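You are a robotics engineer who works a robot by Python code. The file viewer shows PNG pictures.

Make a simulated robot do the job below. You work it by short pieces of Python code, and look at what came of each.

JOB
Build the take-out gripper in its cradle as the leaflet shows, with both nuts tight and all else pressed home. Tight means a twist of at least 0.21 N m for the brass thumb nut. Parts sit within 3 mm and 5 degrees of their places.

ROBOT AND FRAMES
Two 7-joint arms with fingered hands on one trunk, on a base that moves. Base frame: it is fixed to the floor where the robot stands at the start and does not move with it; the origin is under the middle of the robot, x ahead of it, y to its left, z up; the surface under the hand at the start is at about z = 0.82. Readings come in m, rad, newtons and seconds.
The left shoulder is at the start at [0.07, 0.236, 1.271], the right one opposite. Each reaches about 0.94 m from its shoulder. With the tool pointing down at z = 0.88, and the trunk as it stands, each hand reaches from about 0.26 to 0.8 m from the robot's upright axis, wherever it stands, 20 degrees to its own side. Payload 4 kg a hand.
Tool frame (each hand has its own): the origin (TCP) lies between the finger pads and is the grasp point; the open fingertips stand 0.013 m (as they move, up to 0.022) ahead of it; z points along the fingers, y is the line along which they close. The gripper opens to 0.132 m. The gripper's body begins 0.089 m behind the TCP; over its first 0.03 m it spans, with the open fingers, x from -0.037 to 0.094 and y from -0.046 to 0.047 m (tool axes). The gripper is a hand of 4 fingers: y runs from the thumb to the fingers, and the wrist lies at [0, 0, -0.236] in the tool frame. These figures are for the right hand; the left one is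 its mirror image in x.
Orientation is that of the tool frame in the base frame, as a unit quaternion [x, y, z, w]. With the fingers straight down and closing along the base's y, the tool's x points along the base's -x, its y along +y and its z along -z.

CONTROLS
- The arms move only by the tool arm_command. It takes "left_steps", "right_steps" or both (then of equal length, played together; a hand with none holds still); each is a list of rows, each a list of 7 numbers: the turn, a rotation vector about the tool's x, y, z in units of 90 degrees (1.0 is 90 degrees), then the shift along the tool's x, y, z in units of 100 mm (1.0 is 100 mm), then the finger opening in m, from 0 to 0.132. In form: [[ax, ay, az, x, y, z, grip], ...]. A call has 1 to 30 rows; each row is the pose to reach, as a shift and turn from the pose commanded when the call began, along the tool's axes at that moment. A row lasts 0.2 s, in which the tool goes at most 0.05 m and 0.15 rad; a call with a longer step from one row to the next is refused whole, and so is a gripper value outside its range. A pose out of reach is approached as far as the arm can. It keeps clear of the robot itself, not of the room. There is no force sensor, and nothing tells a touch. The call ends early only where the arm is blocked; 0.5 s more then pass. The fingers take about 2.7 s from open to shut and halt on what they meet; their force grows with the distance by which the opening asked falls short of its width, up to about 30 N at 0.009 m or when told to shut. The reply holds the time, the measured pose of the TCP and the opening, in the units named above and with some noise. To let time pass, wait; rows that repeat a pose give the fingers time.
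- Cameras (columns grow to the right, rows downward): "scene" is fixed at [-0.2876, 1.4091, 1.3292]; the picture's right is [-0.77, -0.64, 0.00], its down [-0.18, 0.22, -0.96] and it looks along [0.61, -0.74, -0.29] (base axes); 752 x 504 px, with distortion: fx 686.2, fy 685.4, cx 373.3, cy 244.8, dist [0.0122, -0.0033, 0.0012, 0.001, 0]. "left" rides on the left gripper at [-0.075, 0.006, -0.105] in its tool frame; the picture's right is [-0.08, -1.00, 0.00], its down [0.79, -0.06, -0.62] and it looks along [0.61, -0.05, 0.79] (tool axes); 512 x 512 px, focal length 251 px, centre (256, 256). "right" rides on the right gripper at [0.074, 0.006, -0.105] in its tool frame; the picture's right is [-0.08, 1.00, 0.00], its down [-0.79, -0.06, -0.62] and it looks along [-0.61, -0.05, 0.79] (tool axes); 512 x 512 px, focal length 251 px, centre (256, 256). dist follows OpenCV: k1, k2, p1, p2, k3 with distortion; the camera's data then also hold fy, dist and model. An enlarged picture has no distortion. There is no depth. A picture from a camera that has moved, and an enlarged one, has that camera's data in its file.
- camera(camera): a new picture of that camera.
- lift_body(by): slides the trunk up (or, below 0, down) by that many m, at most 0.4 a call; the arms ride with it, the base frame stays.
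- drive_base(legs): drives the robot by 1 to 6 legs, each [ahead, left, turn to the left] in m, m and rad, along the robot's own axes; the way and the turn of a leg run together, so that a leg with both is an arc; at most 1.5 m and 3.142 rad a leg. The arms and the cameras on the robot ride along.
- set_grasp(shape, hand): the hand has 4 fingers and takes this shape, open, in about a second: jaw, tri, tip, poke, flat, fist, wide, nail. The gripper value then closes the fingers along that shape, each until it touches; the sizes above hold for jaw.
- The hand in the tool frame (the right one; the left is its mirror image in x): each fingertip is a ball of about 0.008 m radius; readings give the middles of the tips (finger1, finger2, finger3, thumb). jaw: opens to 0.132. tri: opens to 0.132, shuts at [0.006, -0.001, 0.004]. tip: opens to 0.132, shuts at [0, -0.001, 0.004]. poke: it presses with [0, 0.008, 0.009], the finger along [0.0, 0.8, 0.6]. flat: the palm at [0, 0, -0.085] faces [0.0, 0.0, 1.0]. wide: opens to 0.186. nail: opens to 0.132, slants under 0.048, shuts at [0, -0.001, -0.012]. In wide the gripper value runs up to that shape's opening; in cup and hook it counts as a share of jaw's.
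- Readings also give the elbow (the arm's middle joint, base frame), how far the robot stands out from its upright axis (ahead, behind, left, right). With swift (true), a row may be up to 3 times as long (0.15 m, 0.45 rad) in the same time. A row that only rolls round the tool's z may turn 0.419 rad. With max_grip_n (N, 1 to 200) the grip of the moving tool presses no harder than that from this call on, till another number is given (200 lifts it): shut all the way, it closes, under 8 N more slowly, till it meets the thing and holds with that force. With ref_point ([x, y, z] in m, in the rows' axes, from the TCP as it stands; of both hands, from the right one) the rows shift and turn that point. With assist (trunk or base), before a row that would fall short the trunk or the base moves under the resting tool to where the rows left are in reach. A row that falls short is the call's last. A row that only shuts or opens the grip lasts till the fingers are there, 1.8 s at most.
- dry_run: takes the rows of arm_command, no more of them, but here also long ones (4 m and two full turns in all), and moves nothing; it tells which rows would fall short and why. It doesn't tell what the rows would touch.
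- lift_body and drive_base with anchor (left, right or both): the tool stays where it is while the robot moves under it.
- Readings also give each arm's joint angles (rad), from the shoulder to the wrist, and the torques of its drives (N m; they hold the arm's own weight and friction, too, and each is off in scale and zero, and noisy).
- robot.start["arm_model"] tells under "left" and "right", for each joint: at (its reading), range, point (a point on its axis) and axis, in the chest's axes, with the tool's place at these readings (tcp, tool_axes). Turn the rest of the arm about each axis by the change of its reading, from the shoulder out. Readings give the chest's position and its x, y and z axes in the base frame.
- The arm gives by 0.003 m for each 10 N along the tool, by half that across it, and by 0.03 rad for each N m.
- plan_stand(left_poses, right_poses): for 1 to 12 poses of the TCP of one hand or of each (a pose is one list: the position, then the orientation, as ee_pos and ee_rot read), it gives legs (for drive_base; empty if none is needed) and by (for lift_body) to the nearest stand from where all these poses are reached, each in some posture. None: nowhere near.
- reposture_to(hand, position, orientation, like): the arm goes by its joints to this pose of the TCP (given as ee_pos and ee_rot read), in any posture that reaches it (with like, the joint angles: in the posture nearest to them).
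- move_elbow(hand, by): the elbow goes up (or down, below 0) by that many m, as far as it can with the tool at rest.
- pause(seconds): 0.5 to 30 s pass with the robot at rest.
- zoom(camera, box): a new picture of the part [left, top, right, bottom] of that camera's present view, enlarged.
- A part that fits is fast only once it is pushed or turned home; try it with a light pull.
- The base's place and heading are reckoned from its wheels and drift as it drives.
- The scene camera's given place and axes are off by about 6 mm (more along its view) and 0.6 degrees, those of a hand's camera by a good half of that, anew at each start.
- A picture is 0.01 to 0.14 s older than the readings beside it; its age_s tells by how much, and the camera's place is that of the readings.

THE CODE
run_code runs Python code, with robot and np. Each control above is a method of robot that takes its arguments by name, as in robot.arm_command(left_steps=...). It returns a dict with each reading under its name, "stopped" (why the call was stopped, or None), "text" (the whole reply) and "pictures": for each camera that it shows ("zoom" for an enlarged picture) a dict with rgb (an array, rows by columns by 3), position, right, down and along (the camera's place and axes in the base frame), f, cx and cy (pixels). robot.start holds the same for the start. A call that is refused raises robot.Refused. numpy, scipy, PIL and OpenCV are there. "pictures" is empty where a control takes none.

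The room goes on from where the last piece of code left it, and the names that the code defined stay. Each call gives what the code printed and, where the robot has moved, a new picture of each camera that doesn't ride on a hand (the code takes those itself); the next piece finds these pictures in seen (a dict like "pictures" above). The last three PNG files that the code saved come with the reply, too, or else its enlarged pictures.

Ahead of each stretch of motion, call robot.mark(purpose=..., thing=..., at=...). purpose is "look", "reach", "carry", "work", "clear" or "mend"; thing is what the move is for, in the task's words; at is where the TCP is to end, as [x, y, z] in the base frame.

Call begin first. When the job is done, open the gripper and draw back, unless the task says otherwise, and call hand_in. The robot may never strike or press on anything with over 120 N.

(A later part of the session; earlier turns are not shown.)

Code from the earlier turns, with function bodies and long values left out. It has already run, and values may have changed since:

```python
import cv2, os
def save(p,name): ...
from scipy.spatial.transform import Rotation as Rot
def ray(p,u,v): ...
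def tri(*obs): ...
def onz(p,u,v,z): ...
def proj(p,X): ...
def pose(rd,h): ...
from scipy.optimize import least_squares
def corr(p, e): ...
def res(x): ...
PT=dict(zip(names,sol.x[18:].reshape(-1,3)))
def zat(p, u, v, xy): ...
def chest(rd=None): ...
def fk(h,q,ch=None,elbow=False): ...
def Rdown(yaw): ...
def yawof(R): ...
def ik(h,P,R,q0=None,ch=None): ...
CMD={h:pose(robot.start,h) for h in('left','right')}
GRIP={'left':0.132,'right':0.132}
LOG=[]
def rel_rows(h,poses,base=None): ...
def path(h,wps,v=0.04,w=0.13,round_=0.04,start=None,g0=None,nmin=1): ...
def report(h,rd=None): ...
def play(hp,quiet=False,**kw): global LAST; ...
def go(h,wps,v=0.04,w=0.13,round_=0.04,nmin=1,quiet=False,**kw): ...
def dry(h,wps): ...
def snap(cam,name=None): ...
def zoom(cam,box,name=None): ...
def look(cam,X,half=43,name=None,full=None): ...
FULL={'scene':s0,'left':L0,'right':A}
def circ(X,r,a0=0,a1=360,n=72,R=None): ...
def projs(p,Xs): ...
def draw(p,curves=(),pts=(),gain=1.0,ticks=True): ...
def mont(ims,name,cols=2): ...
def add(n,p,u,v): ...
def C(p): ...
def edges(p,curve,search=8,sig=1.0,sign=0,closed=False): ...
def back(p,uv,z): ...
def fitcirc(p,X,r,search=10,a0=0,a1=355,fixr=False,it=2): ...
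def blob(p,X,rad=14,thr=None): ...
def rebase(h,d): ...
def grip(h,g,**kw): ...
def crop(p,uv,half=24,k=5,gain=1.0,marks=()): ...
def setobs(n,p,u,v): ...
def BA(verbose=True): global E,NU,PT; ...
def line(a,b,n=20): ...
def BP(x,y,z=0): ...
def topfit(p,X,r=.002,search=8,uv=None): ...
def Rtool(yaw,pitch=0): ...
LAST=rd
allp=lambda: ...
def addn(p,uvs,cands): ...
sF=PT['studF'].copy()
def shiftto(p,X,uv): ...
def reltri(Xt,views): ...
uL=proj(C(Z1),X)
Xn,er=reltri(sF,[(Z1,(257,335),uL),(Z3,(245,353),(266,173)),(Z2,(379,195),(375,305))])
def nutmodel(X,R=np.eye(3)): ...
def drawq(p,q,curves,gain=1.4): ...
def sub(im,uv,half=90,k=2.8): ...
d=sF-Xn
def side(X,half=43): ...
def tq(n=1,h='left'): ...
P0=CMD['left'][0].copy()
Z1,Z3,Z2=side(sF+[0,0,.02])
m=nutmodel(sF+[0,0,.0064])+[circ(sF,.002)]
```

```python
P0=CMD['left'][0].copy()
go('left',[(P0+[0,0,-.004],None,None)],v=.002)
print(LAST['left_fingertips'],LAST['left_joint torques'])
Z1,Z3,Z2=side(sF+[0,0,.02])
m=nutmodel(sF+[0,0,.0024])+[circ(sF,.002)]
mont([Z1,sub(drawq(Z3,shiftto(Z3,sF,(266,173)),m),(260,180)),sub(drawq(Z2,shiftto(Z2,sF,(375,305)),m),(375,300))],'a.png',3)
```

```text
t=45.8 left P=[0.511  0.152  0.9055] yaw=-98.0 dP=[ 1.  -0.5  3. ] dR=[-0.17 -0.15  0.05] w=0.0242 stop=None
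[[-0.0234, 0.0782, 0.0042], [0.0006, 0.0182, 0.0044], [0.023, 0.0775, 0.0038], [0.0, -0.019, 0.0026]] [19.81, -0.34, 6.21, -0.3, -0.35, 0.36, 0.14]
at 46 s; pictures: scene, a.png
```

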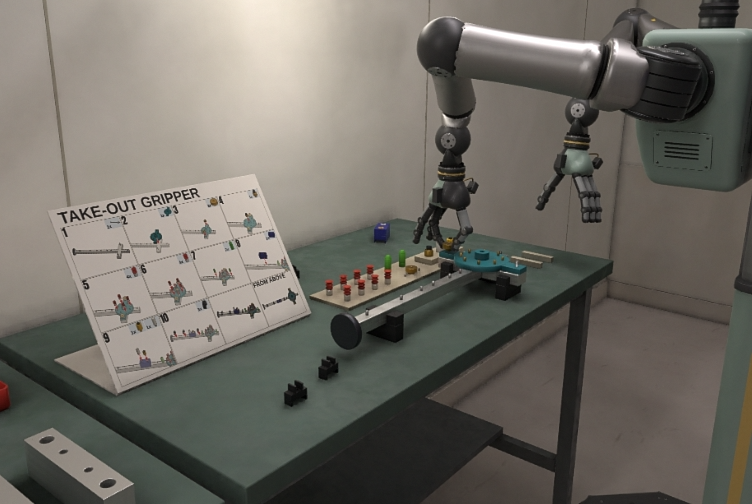

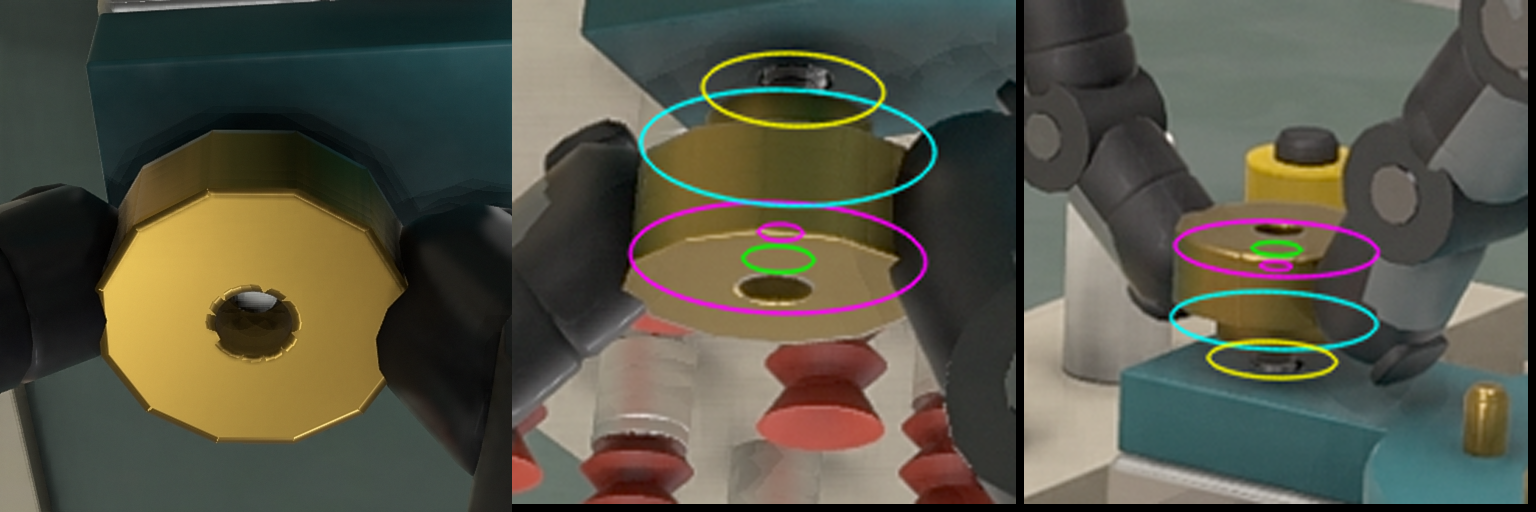

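```python
robot.mark(purpose='work',thing='brass thumb nut',at=list(map(float,CMD['left'][0])))
YAW={'left':262.}
def roll(h,y1,dz=0,g=None,step=21,P1=None,**kw):
    y0=YAW[h];P0=CMD[h][0].copy();n=int(np.ceil(abs(y1-y0)/step+1.3))
    sp=np.minimum(1,np.minimum((np.arange(n)+1)/2.0,(n-np.arange(n))/2.5));s=np.cumsum(sp)/sp.sum()
    P1=P0+[0,0,dz] if P1 is None else np.array(P1)
    ps=[(P0+(P1-P0)*k,Rdown(y0+(y1-y0)*k),GRIP[h] if g is None else g) for k in s]
    # rows are turns from the call's start: keep each call under half a turn or write the vector out
    rows=[]
    R0_=CMD[h][1]
    for (P,R,gg),k in zip(ps,s):
        t=R0_.T@(P-P0)/.1;rows.append([0.,0.,float(-(y1-y0)*k/90),*map(float,t),float(gg)])
    global LAST
    rd=robot.arm_command(**{h+'_steps':rows},**kw);LAST=rd;LOG.append(rd)
    CMD[h]=(ps[-1][0],ps[-1][1]);GRIP[h]=ps[-1][2];YAW[h]=y1
    if rd['stopped']: print('STOPPED',rd['text'][:500])
    report(h);return rd
roll('left',157,dz=0,step=16)
print(LAST['left_fingertips'],LAST['left_joint torques'],LAST['left_joint angles'])
Z1,Z3,Z2=side(sF+[0,0,.02])
m=nutmodel(sF+[0,0,.0053])+[circ(sF,.002)]
mont([Z1,sub(drawq(Z3,shiftto(Z3,sF,(266,173)),m),(260,180)),sub(drawq(Z2,shiftto(Z2,sF,(375,305)),m),(375,300))],'a.png',3)
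```

```text
t=47.8 left P=[0.5111 0.1503 0.9059] yaw=157.0 dP=[ 1.1 -2.2  3.4] dR=[-0.2   0.16  0.04] w=0.0245 stop=None
[[-0.0234, 0.0782, 0.0042], [0.0006, 0.0182, 0.0044], [0.023, 0.0775, 0.0038], [0.0, -0.019, 0.0026]] [19.06, -0.52, 5.16, -0.88, -0.49, 0.21, 0.1] [1.887, 0.468, -2.199, 1.824, -1.035, 0.157, 0.909]
at 48 s; pictures: scene, a.png
```

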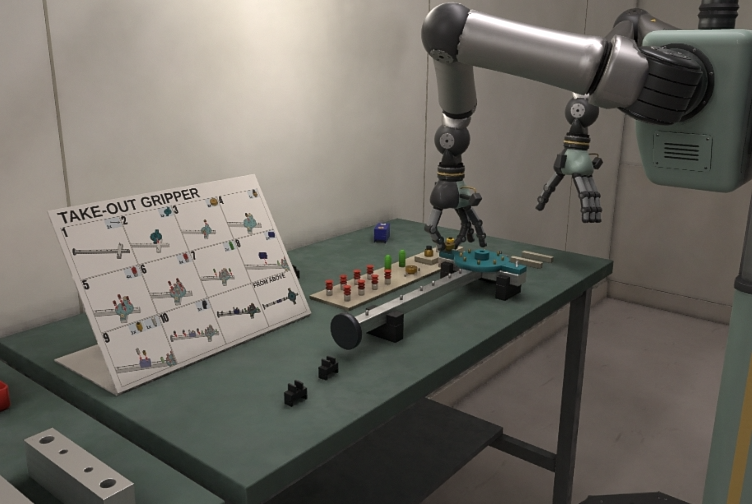

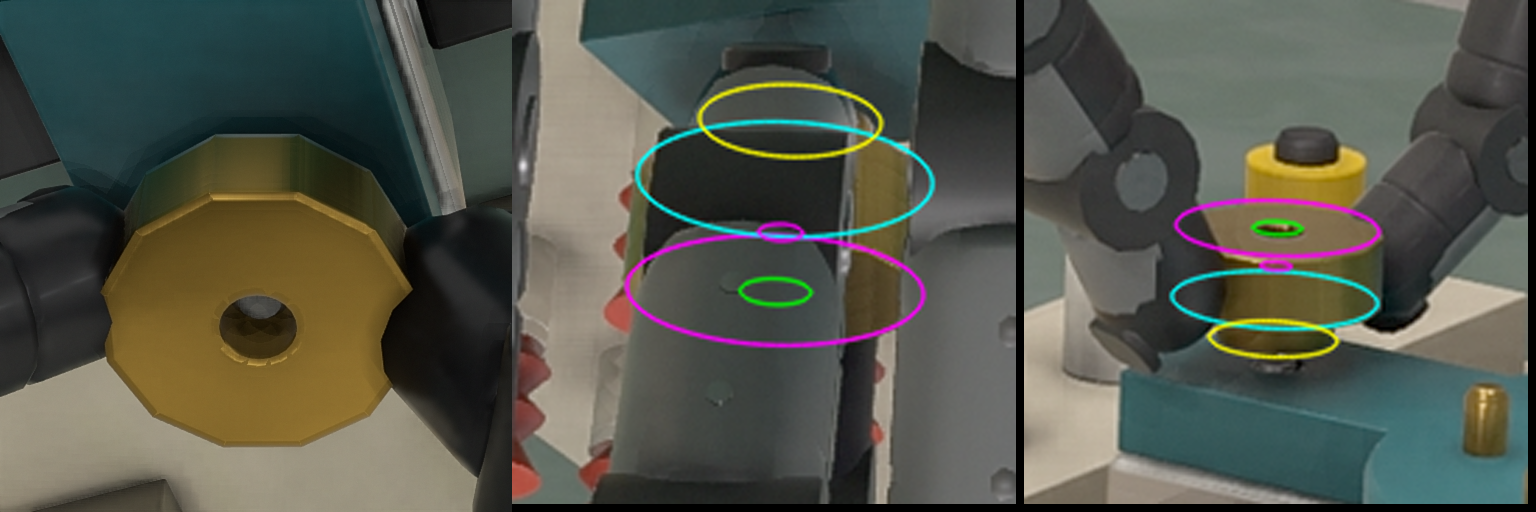

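```python
SF=np.array([.5103,.1511,0])
P0=CMD['left'][0].copy()
play({'left':[(P0+[0,0,.002],CMD['left'][1],.04),(P0+[0,0,.003],CMD['left'][1],.04),(P0+[0,0,.003],CMD['left'][1],.04),(P0+[0,0,.008],CMD['left'][1],.04)]})
print(LAST['left_fingertips'])
try:
    roll('left',272,P1=SF+[0,0,.925],step=21,g=.06)
except robot.Refused as e:
    print('refused',e);roll('left',272,P1=SF+[0,0,.925],step=21,g=.06,swift=True)
rd=robot.set_grasp(shape='jaw',hand='left');LAST=rd;LOG.append(rd);GRIP['left']=.132;report('left');print(rd['left_joint angles'],rd['left_fingertips'])
Z1,Z3,Z2=side(sF+[0,0,.02]);Z1=look('left',sF+[0,0,.005],43)
m=nutmodel(sF+[0,0,.005])+[circ(sF,.002)]
mont([draw(Z1,m),sub(drawq(Z3,shiftto(Z3,sF,(266,173)),m),(260,180)),sub(drawq(Z2,shiftto(Z2,sF,(375,305)),m),(375,300))],'a.png',3)
```

```text
t=49.1 left P=[0.5099 0.1526 0.9092] yaw=157.0 dP=[-0.1  0.1 -1.3] dR=[-0.18  0.27  0.04] w=0.0410 stop=None
[[-0.0229, 0.092, -0.0053], [0.0001, 0.0277, 0.0058], [0.0229, 0.0931, -0.005], [-0.0006, -0.0293, 0.0028]]
refused row 2 steps farther than a row can; nothing moved
t=51.1 left P=[0.5101 0.1514 0.9255] yaw=-88.1 dP=[-0.2  0.3  0.5] dR=[ 0.16 -0.16 -0.06] w=0.0598 stop=None
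t=52.0 left P=[0.5098 0.1515 0.9258] yaw=-88.1 dP=[-0.5  0.4  0.8] dR=[ 0.16  0.   -0.06] w=0.1307 stop=None
[1.758, 0.546, -1.932, 1.815, -1.279, 0.087, 2.859] [[-0.0233, 0.0755, 0.0053], [0.0004, 0.0716, 0.006], [0.0229, 0.0742, 0.0044], [-0.0004, -0.071, 0.005]]
at 52 s; pictures: scene, a.png
```

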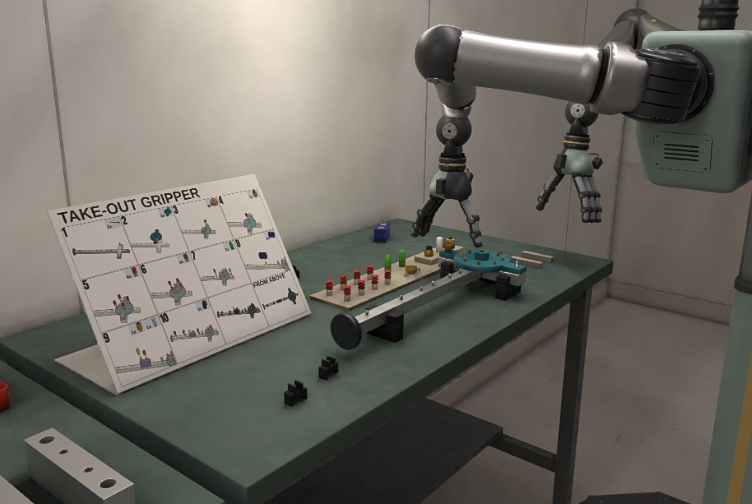

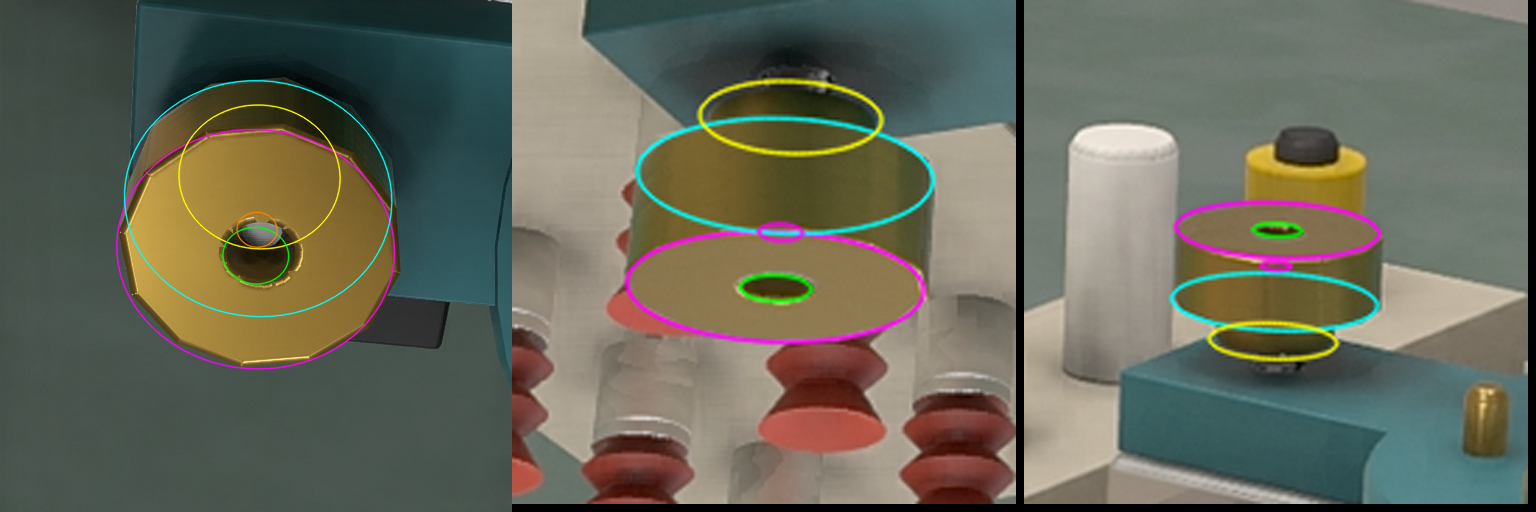

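```python
R=CMD['left'][1]
ps=[(SF+[0,0,z],R,.038) for z in(.9255,.925,.9245,.924,.922,.919,.915,.911,.908,.9068)]
play({'left':ps});print(LAST['left_fingertips'])
grip('left',0.0,max_grip_n=14);print(LAST['left_fingertips'],LAST['left_joint torques'])
FULL['left']=snap('left','b.png')
```

```text
t=56.4 left P=[0.5099 0.1506 0.906 ] yaw=-88.1 dP=[-0.4 -0.5 -0.8] dR=[ 0.16  0.   -0.06] w=0.0383 stop=None
[[-0.024, 0.027, 0.0051], [0.0003, 0.0261, 0.0052], [0.023, 0.0254, 0.0044], [0.0008, -0.0297, 0.0027]]
t=57.7 left P=[0.5102 0.1507 0.906 ] yaw=-88.1 dP=[-0.1 -0.4 -0.8] dR=[ 0.16  0.   -0.06] w=0.0199 stop=None
[[-0.0229, 0.012, 0.0049], [-0.0007, 0.0215, 0.0046], [0.0221, 0.0118, 0.0045], [-0.0002, -0.0222, 0.0037]] [21.72, -0.79, 8.1, -0.83, -0.04, 0.03, 0.09]
at 58 s; pictures: scene, b.png
```

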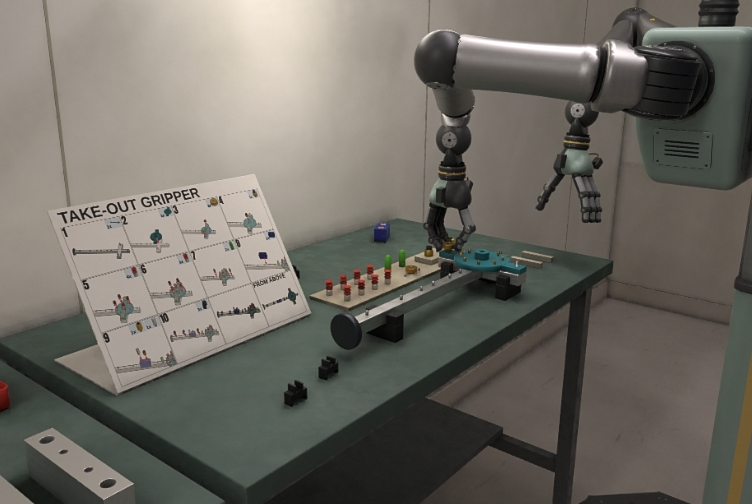

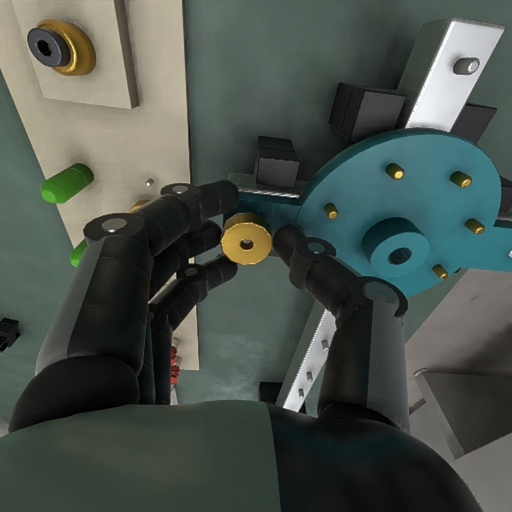

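```python
NB=[226,196,290,260]
NB=[205,200,291,286]
Za=zoom('left',NB)
go('left',[(CMD['left'][0]+[0,0,-.001],None,None)],quiet=True)
roll('left',-58,step=22)
print(LAST['left_fingertips'],LAST['left_joint torques'],LAST['left_joint angles'])
Z1,Z3,Z2=side(sF+[0,0,.02]);Zb=zoom('left',NB)
m=nutmodel(sF+[0,0,.005])+[circ(sF,.002)]
mont([Za,Zb,sub(drawq(Z3,shiftto(Z3,sF,(266,173)),m),(260,180)),sub(drawq(Z2,shiftto(Z2,sF,(375,305)),m),(375,300))],'a.png',2)
```

```text
t=62.4 left P=[0.5085 0.151  0.9052] yaw=-58.1 dP=[-1.8 -0.1 -0.6] dR=[ 0.1  -0.06 -0.05] w=0.0113 stop=None
[[-0.0235, -0.0012, 0.0024], [-0.0001, 0.0217, 0.0062], [0.0233, -0.0035, 0.0016], [0.0004, -0.0184, 0.0035]] [24.61, -0.31, 6.79, -3.46, -0.56, -0.41, 0.08] [1.937, 0.428, -2.281, 1.841, -0.958, 0.178, -2.805]
at 62 s; pictures: scene, a.png
```

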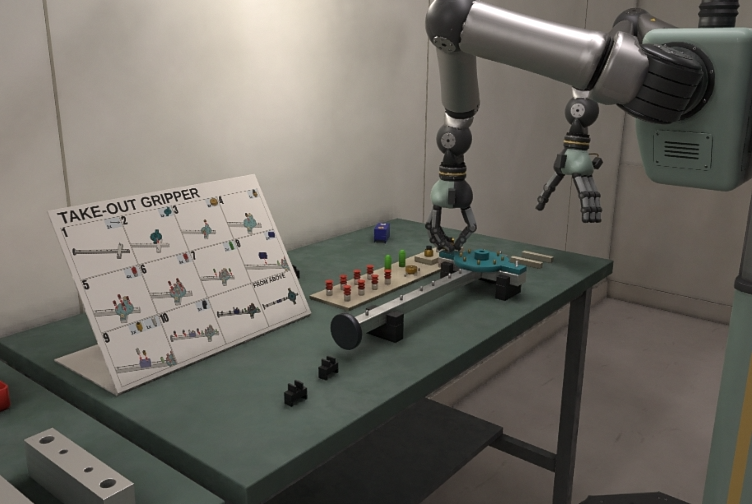

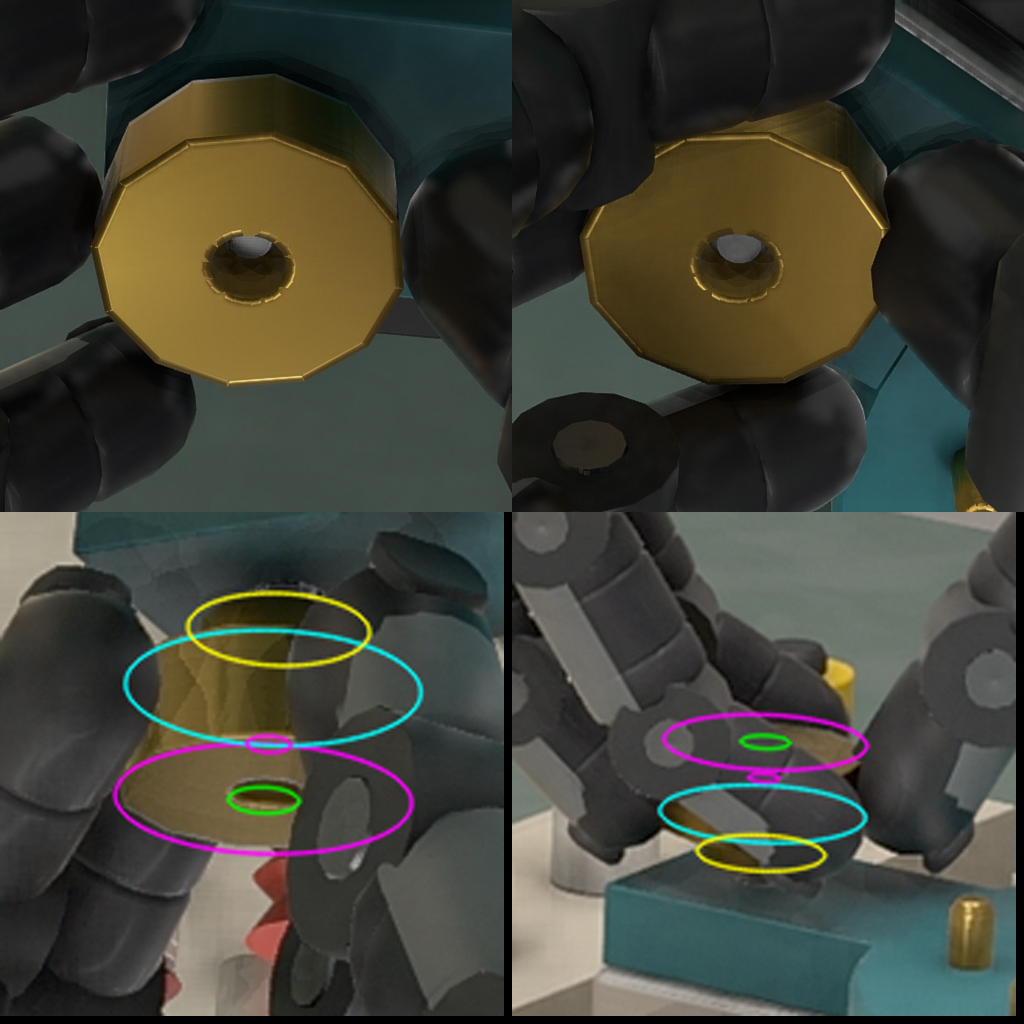

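```python
def stroke(S,y0,y1,z,gopen=.035,gclose=.016,F=14,back=True):
    h='left'
    if back:
        grip(h,gopen,quiet=True)
        roll(h,y0,step=23)
    P=np.array([S[0],S[1],z])
    if np.linalg.norm(P-CMD[h][0])>1e-5: play({h:[(P,CMD[h][1],gclose)]*3},quiet=True,max_grip_n=F)
    else: grip(h,gclose,quiet=True,max_grip_n=F)
    a=np.array(LAST['left_fingertips'])[[1,3],1];Za=zoom('left',NB)
    roll(h,y1,step=22)
    print('   tips',a,np.array(LAST['left_fingertips'])[:,1],'tq',LAST['left_joint torques'])
    return Za,zoom('left',NB)
ims=[]
for k in range(3):
    ims+=list(stroke(SF,272,-58,.9052))
    if LAST['stopped']: break
mont([cv2.resize(i['rgb'],(384,384),interpolation=cv2.INTER_AREA) for i in ims[0::2]+ims[1::2]],'a.png',3)
FULL['right']=snap('right');Z3=look('right',sF+[0,0,.02]);Z2=look('scene',sF+[0,0,.02],42)
m=nutmodel(sF+[0,0,.0014])+[circ(sF,.002)]
mont([sub(drawq(Z3,shiftto(Z3,sF,(266,173)),m),(260,180)),sub(drawq(Z2,shiftto(Z2,sF,(375,305)),m),(375,300))],'b.png',2)
```

```text
t=67.8 left P=[0.5108 0.1515 0.907 ] yaw=-87.9 dP=[0.5 0.4 1.2] dR=[0.32 0.01 0.11] w=0.0357 stop=None
t=73.2 left P=[0.5088 0.1498 0.9052] yaw=-58.0 dP=[-1.5 -1.3  0. ] dR=[-0.09  0.31  0.  ] w=0.0189 stop=None
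   tips [ 0.0207 -0.0186] [ 0.0096  0.0207  0.0115 -0.0186] tq [23.66, -0.39, 6.46, -3.08, -0.34, -0.58, 0.12]
t=78.3 left P=[0.5103 0.1505 0.9048] yaw=-88.1 dP=[ 0.  -0.6 -0.4] dR=[ 0.07  0.41 -0.06] w=0.0343 stop=None
t=83.5 left P=[0.5087 0.1514 0.9056] yaw=-58.3 dP=[-1.6  0.3  0.4] dR=[ 0.11  0.2  -0.31] w=0.0179 stop=None
   tips [ 0.021  -0.0203] [ 0.013   0.0208  0.0146 -0.0195] tq [22.54, -0.04, 6.15, -2.61, -0.32, -0.37, 0.16]
t=88.6 left P=[0.5084 0.1518 0.9059] yaw=-88.1 dP=[-1.9  0.7  0.7] dR=[ 0.07  0.41 -0.06] w=0.0357 stop=None
t=94.8 left P=[0.5089 0.1503 0.9052] yaw=-58.0 dP=[-1.4 -0.8  0. ] dR=[-0.04  0.16  0.  ] w=0.0182 stop=None
   tips [ 0.0224 -0.0183] [ 0.0151  0.0201  0.0148 -0.0192] tq [22.66, 0.27, 5.99, -2.96, -0.41, -0.3, 0.07]
at 95 s; pictures: scene, a.png, b.png
```

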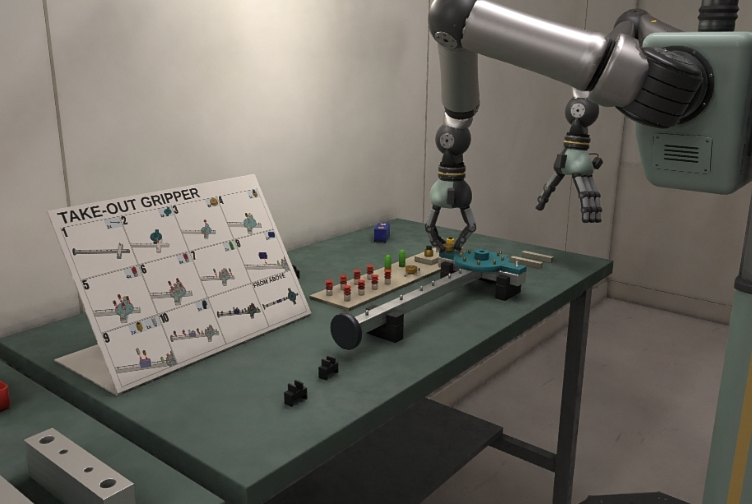

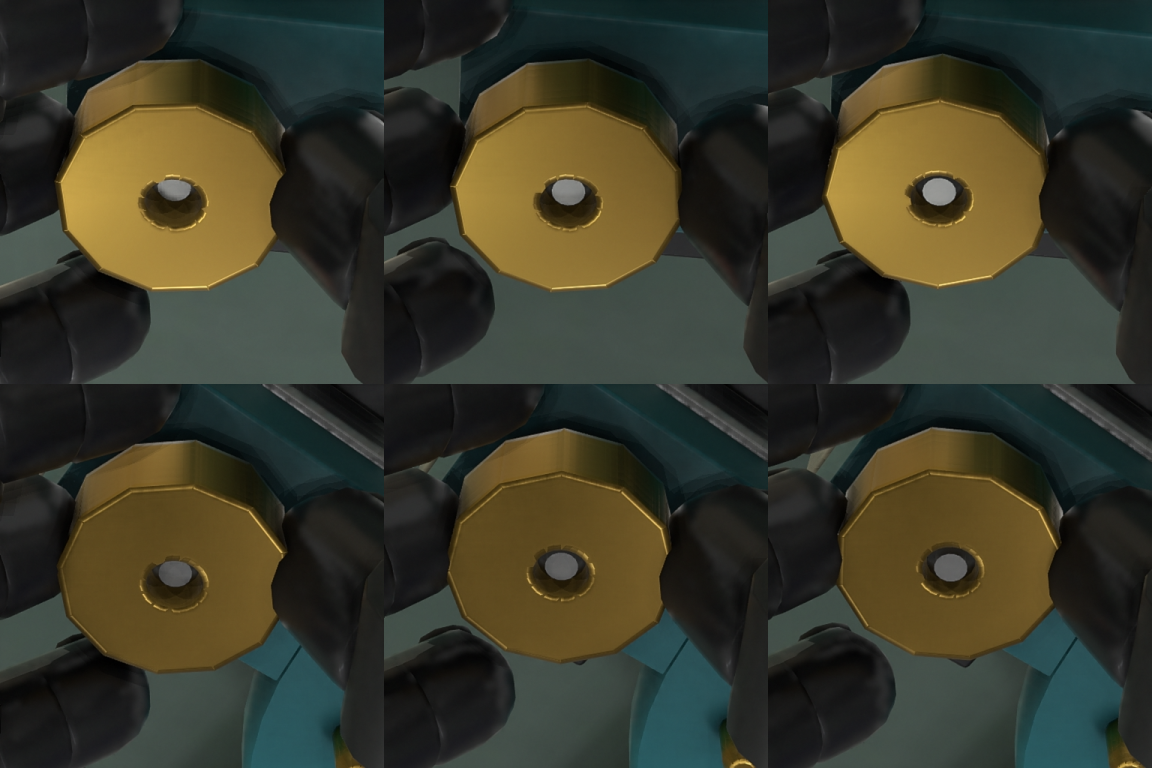

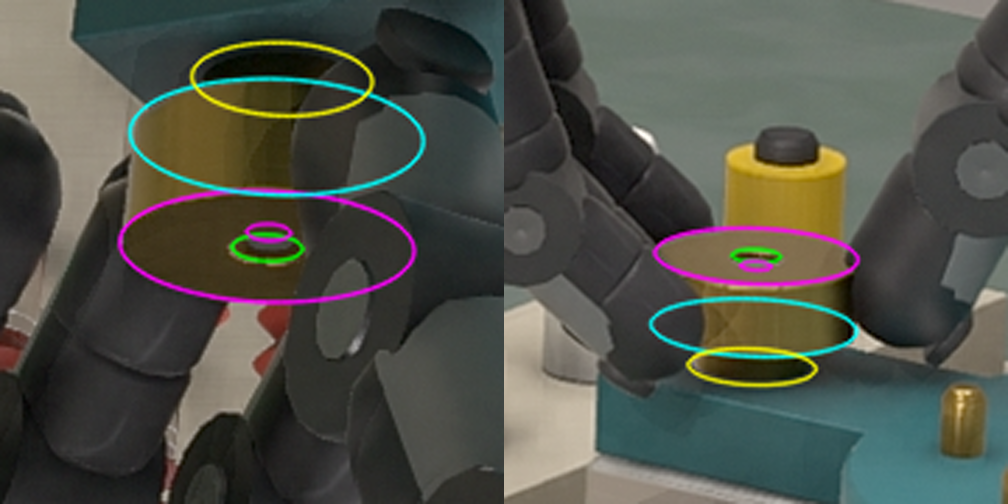

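```python
ims=list(stroke(SF,272,-58,.9048))
FULL['right']=snap('right');Z3=look('right',sF+[0,0,.02]);Z2=look('scene',sF+[0,0,.02],42)
m=nutmodel(sF+[0,0,.0005])+[circ(sF,.002)]
mont([cv2.resize(i,(384,384),interpolation=cv2.INTER_AREA) for i in [ims[0]['rgb'],ims[1]['rgb'],sub(drawq(Z3,shiftto(Z3,sF,(266,173)),m[:1]),(260,160)),sub(drawq(Z2,shiftto(Z2,sF,(375,305)),m[:1]),(375,320),60,4)]],'a.png',4)
```

```text
t=100.0 left P=[0.5104 0.1519 0.9058] yaw=-88.2 dP=[0.1 0.8 0.6] dR=[ 0.08  0.24 -0.22] w=0.0350 stop=None
t=105.2 left P=[0.5105 0.1514 0.9049] yaw=-57.9 dP=[0.2 0.3 0.1] dR=[-0.09  0.31  0.1 ] w=0.0182 stop=None
   tips [ 0.0209 -0.0191] [ 0.0138  0.0199  0.0128 -0.0195] tq [22.13, -0.73, 5.85, -2.61, -0.5, -0.3, 0.03]
at 106 s; pictures: scene, a.png
```

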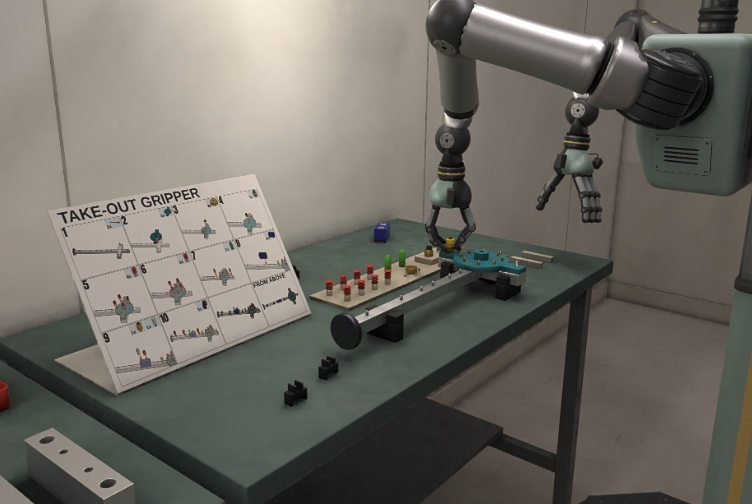

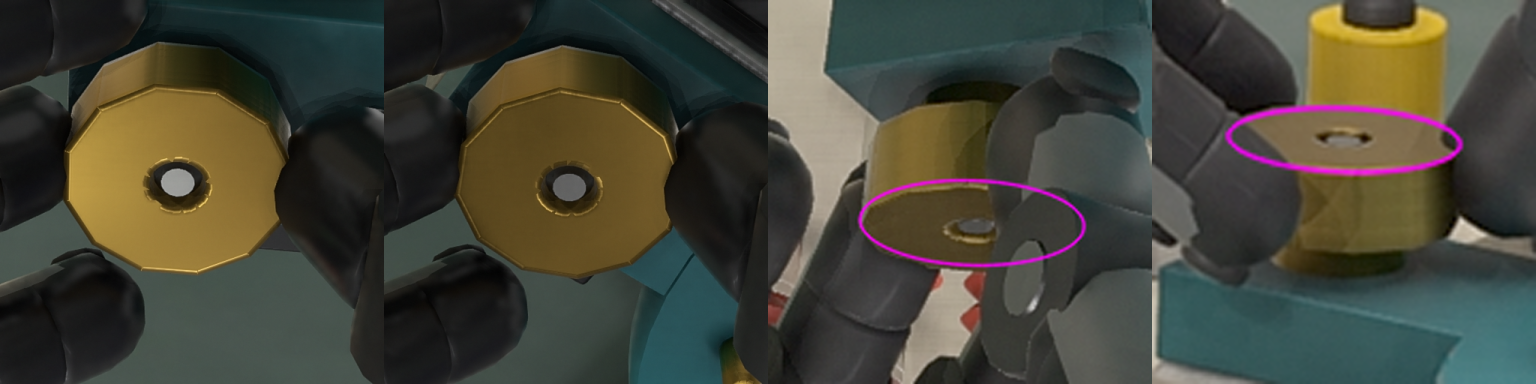

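```python
grip('left',.035,quiet=True);roll('left',272,step=23);grip('left',.016,quiet=True,max_grip_n=14)
print(LAST['left_joint torques'])
ims=[zoom('left',NB)]
for y in (212,152,92,32,-28):
    roll('left',y,step=15);t7=LAST['left_joint torques'][6];print('   t7',t7,LAST['left_joint angles'][6]);ims.append(zoom('left',NB))
    if t7<-.08: break
mont([cv2.resize(i['rgb'],(300,300),interpolation=cv2.INTER_AREA) for i in ims],'a.png',3)
```

```text
t=114.1 left P=[0.5096 0.1509 0.9051] yaw=-87.9 dP=[-0.7 -0.2  0.3] dR=[0.4  0.09 0.11] w=0.0353 stop=None
[23.56, 0.19, 8.93, -1.85, 0.26, -0.81, 0.12]
t=117.2 left P=[0.5104 0.1512 0.9051] yaw=-147.5 dP=[0.1 0.1 0.3] dR=[-0.06  0.22  0.52] w=0.0195 stop=None
   t7 -0.03 1.826
t=119.1 left P=[0.5084 0.1553 0.9034] yaw=152.3 dP=[-1.9  4.2 -1.4] dR=[-0.06  0.25  0.34] w=0.0182 stop=None
   t7 -0.04 0.815
t=120.9 left P=[0.5128 0.1553 0.9038] yaw=92.3 dP=[ 2.5  4.2 -1. ] dR=[0.16 0.16 0.27] w=0.0182 stop=None
   t7 0.03 -0.202
t=122.8 left P=[0.5108 0.1513 0.9046] yaw=32.2 dP=[ 0.5  0.2 -0.2] dR=[-0.14  0.08  0.16] w=0.0179 stop=None
   t7 0.04 -1.255
t=124.7 left P=[0.5131 0.1496 0.9046] yaw=-27.7 dP=[ 2.8 -1.5 -0.2] dR=[-0.39 -0.14  0.34] w=0.0185 stop=None
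   t7 -0.03 -2.288
at 125 s; pictures: scene, a.png
```

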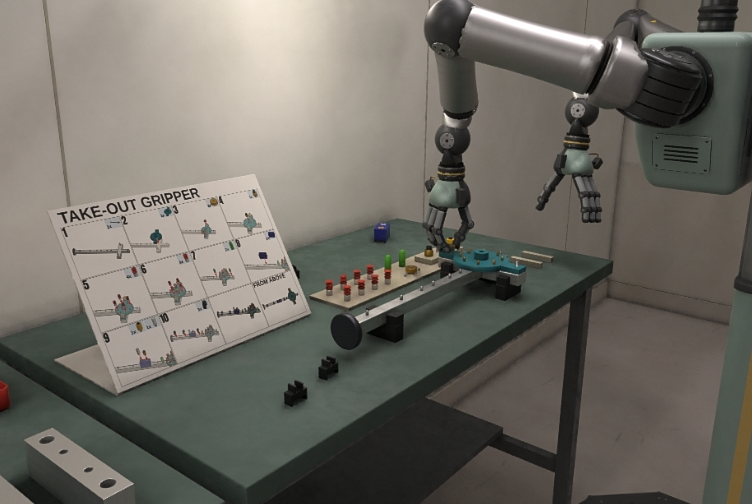

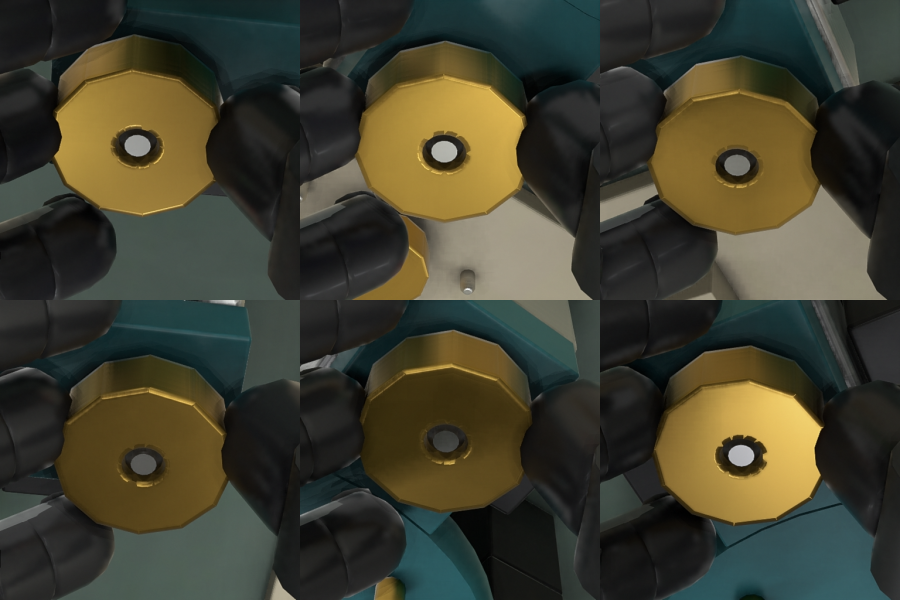

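```python
def nutphase(p,X0):
    """azimuth (mod 30 deg) of the nut's corners in the base frame, and its centre"""
    X=np.array(X0,float);yaw=np.degrees(np.arctan2(*C(p)['along'][1::-1]))
    for s in(22,8): X,r,e=fitcirc(p,X,.0133,s,fixr=True,it=1)
    Ys=[]
    for a0 in(yaw-55,yaw+125):
        uv,g=edges(p,circ(X,.0133,a0,a0+110,110),9);Ys.append(back(p,uv,X[2])[:,:2])
    Y=np.concatenate(Ys);best=None
    for ph in np.arange(0,30,5.):
        def f(x):
            d=Y-x[:2];a=(np.degrees(np.arctan2(d[:,1],d[:,0]))-x[2]*1000)%30-15
            return (np.linalg.norm(d,axis=1)*np.cos(np.radians(a))-x[3])*1000
        s=least_squares(f,[X[0],X[1],ph/1000,.013],loss='cauchy',f_scale=.08,x_scale=1e-3)
        if best is None or s.cost<best.cost: best=s
    return round(best.x[2]*1000%30,1),round(best.cost,2)
for p in ims: print(nutphase(p,sF+[0,0,.0005]))
grip('left',.035,quiet=True);roll('left',60,step=23);b7=[LAST['left_joint torques'][6]]
grip('left',0.0,max_grip_n=200);print(LAST['left_fingertips'],LAST['left_joint torques'])
ims=[zoom('left',NB)];print(nutphase(ims[-1],sF))
for y in (50,40):
    roll('left',y,step=5);t7=LAST['left_joint torques'][6];ims.append(zoom('left',NB));print('   t7',t7,nutphase(ims[-1],sF),np.array(LAST['left_fingertips'])[:,:2].ravel())
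    if t7<-.25: break
mont([cv2.resize(i['rgb'],(300,300),interpolation=cv2.INTER_AREA) for i in ims],'a.png',3)
```

```text
(np.float64(8.1), np.float64(0.56))
(np.float64(6.3), np.float64(0.95))
(np.float64(3.9), np.float64(0.95))
(np.float64(2.3), np.float64(0.57))
(np.float64(1.9), np.float64(0.48))
(np.float64(0.7), np.float64(0.66))
t=131.2 left P=[0.5105 0.1497 0.9049] yaw=60.2 dP=[ 0.2 -1.4  0.1] dR=[-0.11  0.2   0.16] w=0.0343 stop=None
t=132.3 left P=[0.5107 0.1499 0.9048] yaw=60.0 dP=[ 0.4 -1.2  0. ] dR=[0.04 0.16 0.  ] w=0.0182 stop=None
[[-0.0236, 0.0131, 0.0048], [-0.0004, 0.0219, 0.005], [0.0221, 0.0124, 0.0056], [-0.0002, -0.0215, 0.0034]] [21.19, -0.89, 7.52, -1.24, -0.18, -0.06, 0.11]
(np.float64(0.6), np.float64(0.66))
t=133.9 left P=[0.5133 0.148  0.905 ] yaw=50.2 dP=[ 3.  -3.1  0.2] dR=[-0.26 -0.25  0.16] w=0.0113 stop=None
   t7 0.1 (np.float64(0.3), np.float64(1.5)) [-0.0232 -0.0076 -0.0002  0.0233  0.0229 -0.0079 -0.0004 -0.0151]
t=135.4 left P=[0.513  0.1485 0.9041] yaw=40.3 dP=[ 2.7 -2.6 -0.7] dR=[-0.15  0.07  0.35] w=0.0104 stop=None
   t7 -0.08 (np.float64(29.0), np.float64(1.45)) [-0.0232 -0.0076 -0.0002  0.0233  0.0229 -0.0079  0.     -0.0139]
at 136 s; pictures: scene, a.png
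```

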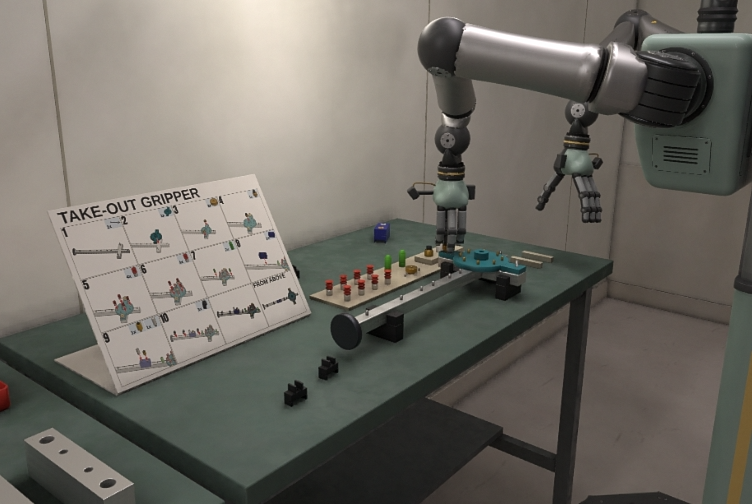

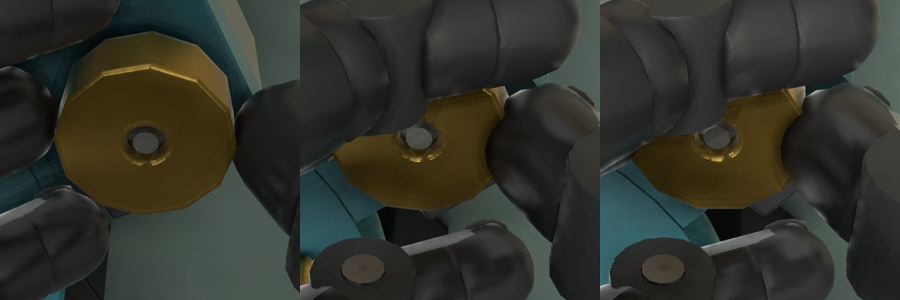

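```python
def t7avg(n=2):
    global LAST
    v=[LAST['left_joint torques'][6]]
    for i in range(n):
        LAST=robot.pause(seconds=.5);v.append(LAST['left_joint torques'][6])
    return np.round(v,2)
print('free t7',[rd['left_joint torques'][6] for rd in LOG if rd['left_gripper_width']>.03])
ims=[]
for y in (28,16):
    roll('left',y,step=5);t7=LAST['left_joint torques'][6];ims.append(zoom('left',NB));print('   t7',t7,nutphase(ims[-1],sF),np.array(LAST['left_fingertips'])[[1,3]].ravel(),'camyaw',np.degrees(np.arctan2(*ims[-1]['right'][1::-1]))-y)
    if t7<-.22: break
print('ref',np.degrees(np.arctan2(*FULL['left']['right'][1::-1])),yawof(pose(FULL['left']['rd'],'left')[1]))
FULL['right']=snap('right');Z3=look('right',sF+[0,0,.02]);Z2=look('scene',sF+[0,0,.02],42)
mont([cv2.resize(i,(384,384),interpolation=cv2.INTER_AREA) for i in [p['rgb'] for p in ims]+[sub(drawq(Z3,Z3,[]),(260,160),120),sub(drawq(Z2,Z2,[]),(375,320),80,4)]],'a.png',4)
```

```text
free t7 [0.11, 0.13, 0.13, 0.16, 0.12, 0.07, 0.1, 0.13, 0.15, 0.07, 0.16, 0.15, 0.13, 0.17, 0.14, 0.12, 0.16, 0.13, 0.08, 0.16, 0.09, 0.06, 0.1, 0.1, 0.13, 0.11, 0.09, 0.07, 0.15, 0.07, 0.09, 0.09, 0.13, 0.11]
t=140.1 left P=[0.5127 0.1489 0.9046] yaw=28.4 dP=[ 2.4 -2.2 -0.2] dR=[-0.28 -0.31  0.38] w=0.0098 stop=None
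   t7 -0.13 (np.float64(26.7), np.float64(1.65)) [-0.0002  0.0233  0.0049 -0.0003 -0.0149  0.0025] camyaw -85.07268693873154
t=141.8 left P=[0.5126 0.1487 0.9041] yaw=16.6 dP=[ 2.3 -2.4 -0.7] dR=[-0.24  0.08  0.55] w=0.0097 stop=None
   t7 -0.21 (np.float64(19.5), np.float64(1.82)) [-0.0002  0.0233  0.0049 -0.0003 -0.0149  0.0025] camyaw -85.14018800098414
ref -143.64575044757592 -58.053581245231165
at 142 s; pictures: scene, a.png
```

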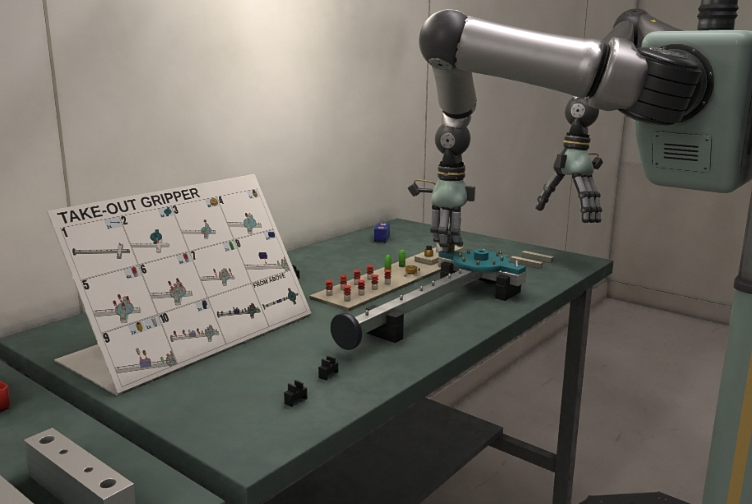

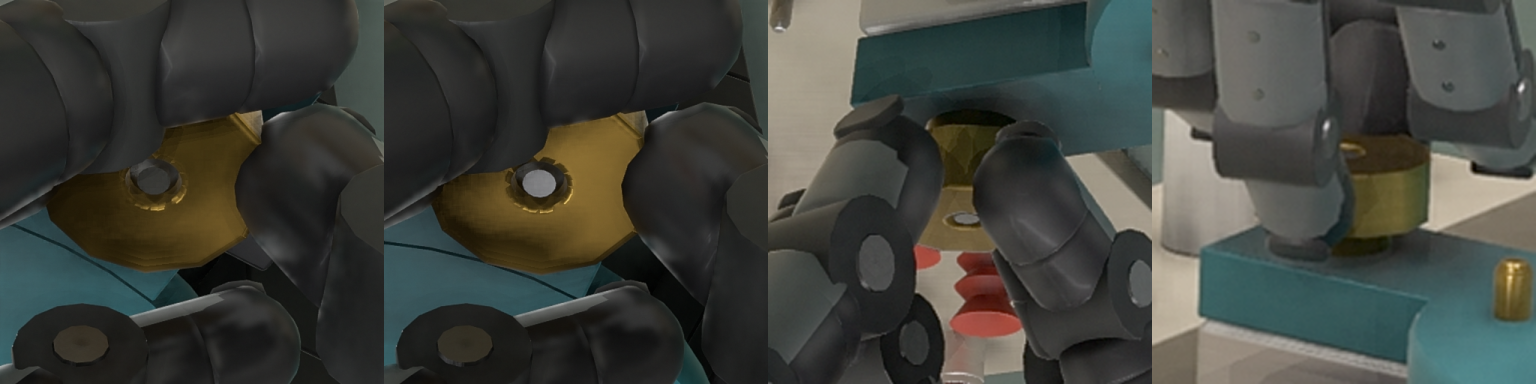

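```python
print(t7avg(3)-.117);report('left')
```

```text
[-0.327 -0.067 -0.077 -0.117]
t=147.5 left P=[0.5123 0.1486 0.9039] yaw=16.1 dP=[ 2.  -2.5 -0.9] dR=[-0.24  0.08  0.1 ] w=0.0096 stop=None
at 148 s; pictures: scene
```

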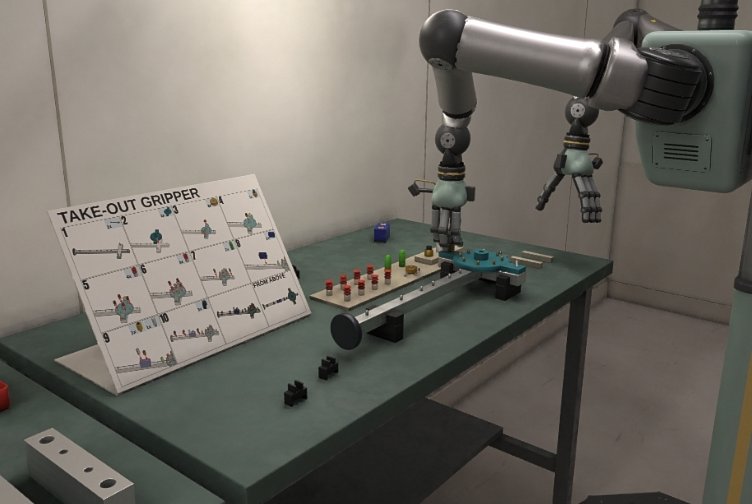

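```python
def rel_rows(h,poses,base=None):
    P0,R0_=base or CMD[h];rows=[];prev=np.zeros(3)
    for P,R,g in poses:
        rv=Rot.from_matrix(R0_.T@R).as_rotvec();a=np.linalg.norm(rv)
        if a>1e-9:
            c=[rv*(1+2*np.pi*k/a) for k in(-1,0,1)];rv=min(c,key=lambda v:np.linalg.norm(v-prev))
        prev=rv;t=R0_.T@(P-P0)/0.1
        rows.append([*map(float,rv/(np.pi/2)),*map(float,t),float(g)])
    return rows
def ypath(h,wps,v=0.04,w=15.,round_=0.03,nmin=1,y0=None,P0=None,g0=None):
    """fingers-down path; wps: (P, yaw or None, grip or None), yaw unwrapped in degrees"""
    Ps=[np.array(CMD[h][0] if P0 is None else P0,float)];Ys=[YAW[h] if y0 is None else y0];Gs=[GRIP[h] if g0 is None else g0]
    for P,y,g in wps: Ps.append(np.array(P,float));Ys.append(Ys[-1] if y is None else y);Gs.append(Gs[-1] if g is None else g)
    n=len(Ps)-1;V=v if hasattr(v,'__len__') else [v]*n
    d=[max(np.linalg.norm(Ps[i+1]-Ps[i])/V[i],abs(Ys[i+1]-Ys[i])/w,abs(Gs[i+1]-Gs[i])/.009,1e-3) for i in range(n)]
    T=np.r_[0,np.cumsum(d)];A=np.c_[np.array(Ps),Ys]
    lin=lambda s:np.array([np.interp(s,T,A[:,k]) for k in range(4)])
    def pos(s):
        for i in range(1,n):
            l0=np.linalg.norm(Ps[i]-Ps[i-1])+1e-9;l1=np.linalg.norm(Ps[i+1]-Ps[i])+1e-9
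            b0=min(round_/l0,.5)*d[i-1];b1=min(round_/l1,.5)*d[i]
            if b0>0 and T[i]-b0<s<T[i]+b1:
                u=(s-T[i]+b0)/(b0+b1);return (1-u)**2*lin(T[i]-b0)+2*u*(1-u)*A[i]+u*u*lin(T[i]+b1)
        return lin(s)
    tot=T[-1];N=max(int(np.ceil(tot+(1.5 if tot>2 else .6))),nmin)
    sp=np.minimum(1,np.minimum((np.arange(N)+1)/2.0,(N-np.arange(N))/3.0)) if N>2 else np.ones(N)
    ss=np.cumsum(sp)/sp.sum()*tot;ss[-1]=tot
    out=[(pos(s)[:3],Rdown(pos(s)[3]),float(np.interp(s,T,Gs))) for s in ss]
    return out,Ys[-1]
def ygo(wps,h='left',v=.04,w=15.,round_=.03,nmin=1,pre=(),quiet=False,**kw):
    if pre: ps,y=ypath(h,wps,v,w,round_,nmin,P0=pre[-1][0],g0=pre[-1][2]);ps=list(pre)+ps
    else: ps,y=ypath(h,wps,v,w,round_,nmin)
    prev=CMD[h];big=False
    for P,R,g in ps:
        if np.linalg.norm(P-prev[0])>.0495 or Rot.from_matrix(prev[1].T@R).magnitude()>.148: big=True
        prev=(P,R)
    if big: kw['swift']=True
    rd=play({h:ps},quiet=quiet,**kw);YAW[h]=y;return rd
print(nutphase(zoom('left',NB),sF))
XB=PT['nutB'].copy()
robot.mark(purpose='clear',thing='brass thumb nut',at=[SF[0],SF[1],.935])
grip('left',.036,quiet=True)
robot.mark(purpose='reach',thing='second brass thumb nut',at=[XB[0],XB[1],.842])
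ygo([(SF+[0,0,.935],40,.04),([XB[0],XB[1],.937],258,.1)],v=.015,w=20,round_=.015)
rd=robot.set_grasp(shape='tip',hand='left');LAST=rd;LOG.append(rd);GRIP['left']=.132;report('left');print(rd['left_joint angles'],rd['left_fingertips'])
FULL['left']=snap('left');FULL['right']=snap('right')
N2=look('left',XB);N4=look('left',sF);Z2=look('scene',sF,42);Z3=look('right',sF+[0,0,.02])
print(nutphase(N4,sF),nutphase(N2,XB))
mont([cv2.resize(i,(384,384),interpolation=cv2.INTER_AREA) for i in [draw(N2,[circ(XB,.0135)]),draw(N4,[circ(sF,.002)]),sub(drawq(Z3,Z3,[]),(260,160),100),sub(drawq(Z2,Z2,[]),proj(C(Z2),sF),70,4)]],'a.png',4)
```

```text
(np.float64(18.1), np.float64(2.03))
t=156.9 left P=[0.5881 0.1835 0.9367] yaw=-101.9 dP=[-0.8 -0.1 -0.3] dR=[-0.07  0.09  0.07] w=0.0977 stop=None
t=157.8 left P=[0.5887 0.1845 0.9374] yaw=-101.9 dP=[-0.2  0.9  0.4] dR=[-0.07  0.09  0.07] w=0.1312 stop=None
[1.775, 0.496, -1.969, 1.494, -1.285, 0.199, 2.354] [[-0.0228, 0.0982, -0.0078], [-0.0006, 0.0743, 0.006], [0.0228, 0.1026, -0.0111], [0.0002, -0.074, 0.0039]]
(np.float64(15.7), np.float64(0.73)) (np.float64(1.5), np.float64(0.43))
at 158 s; pictures: scene, a.png
```

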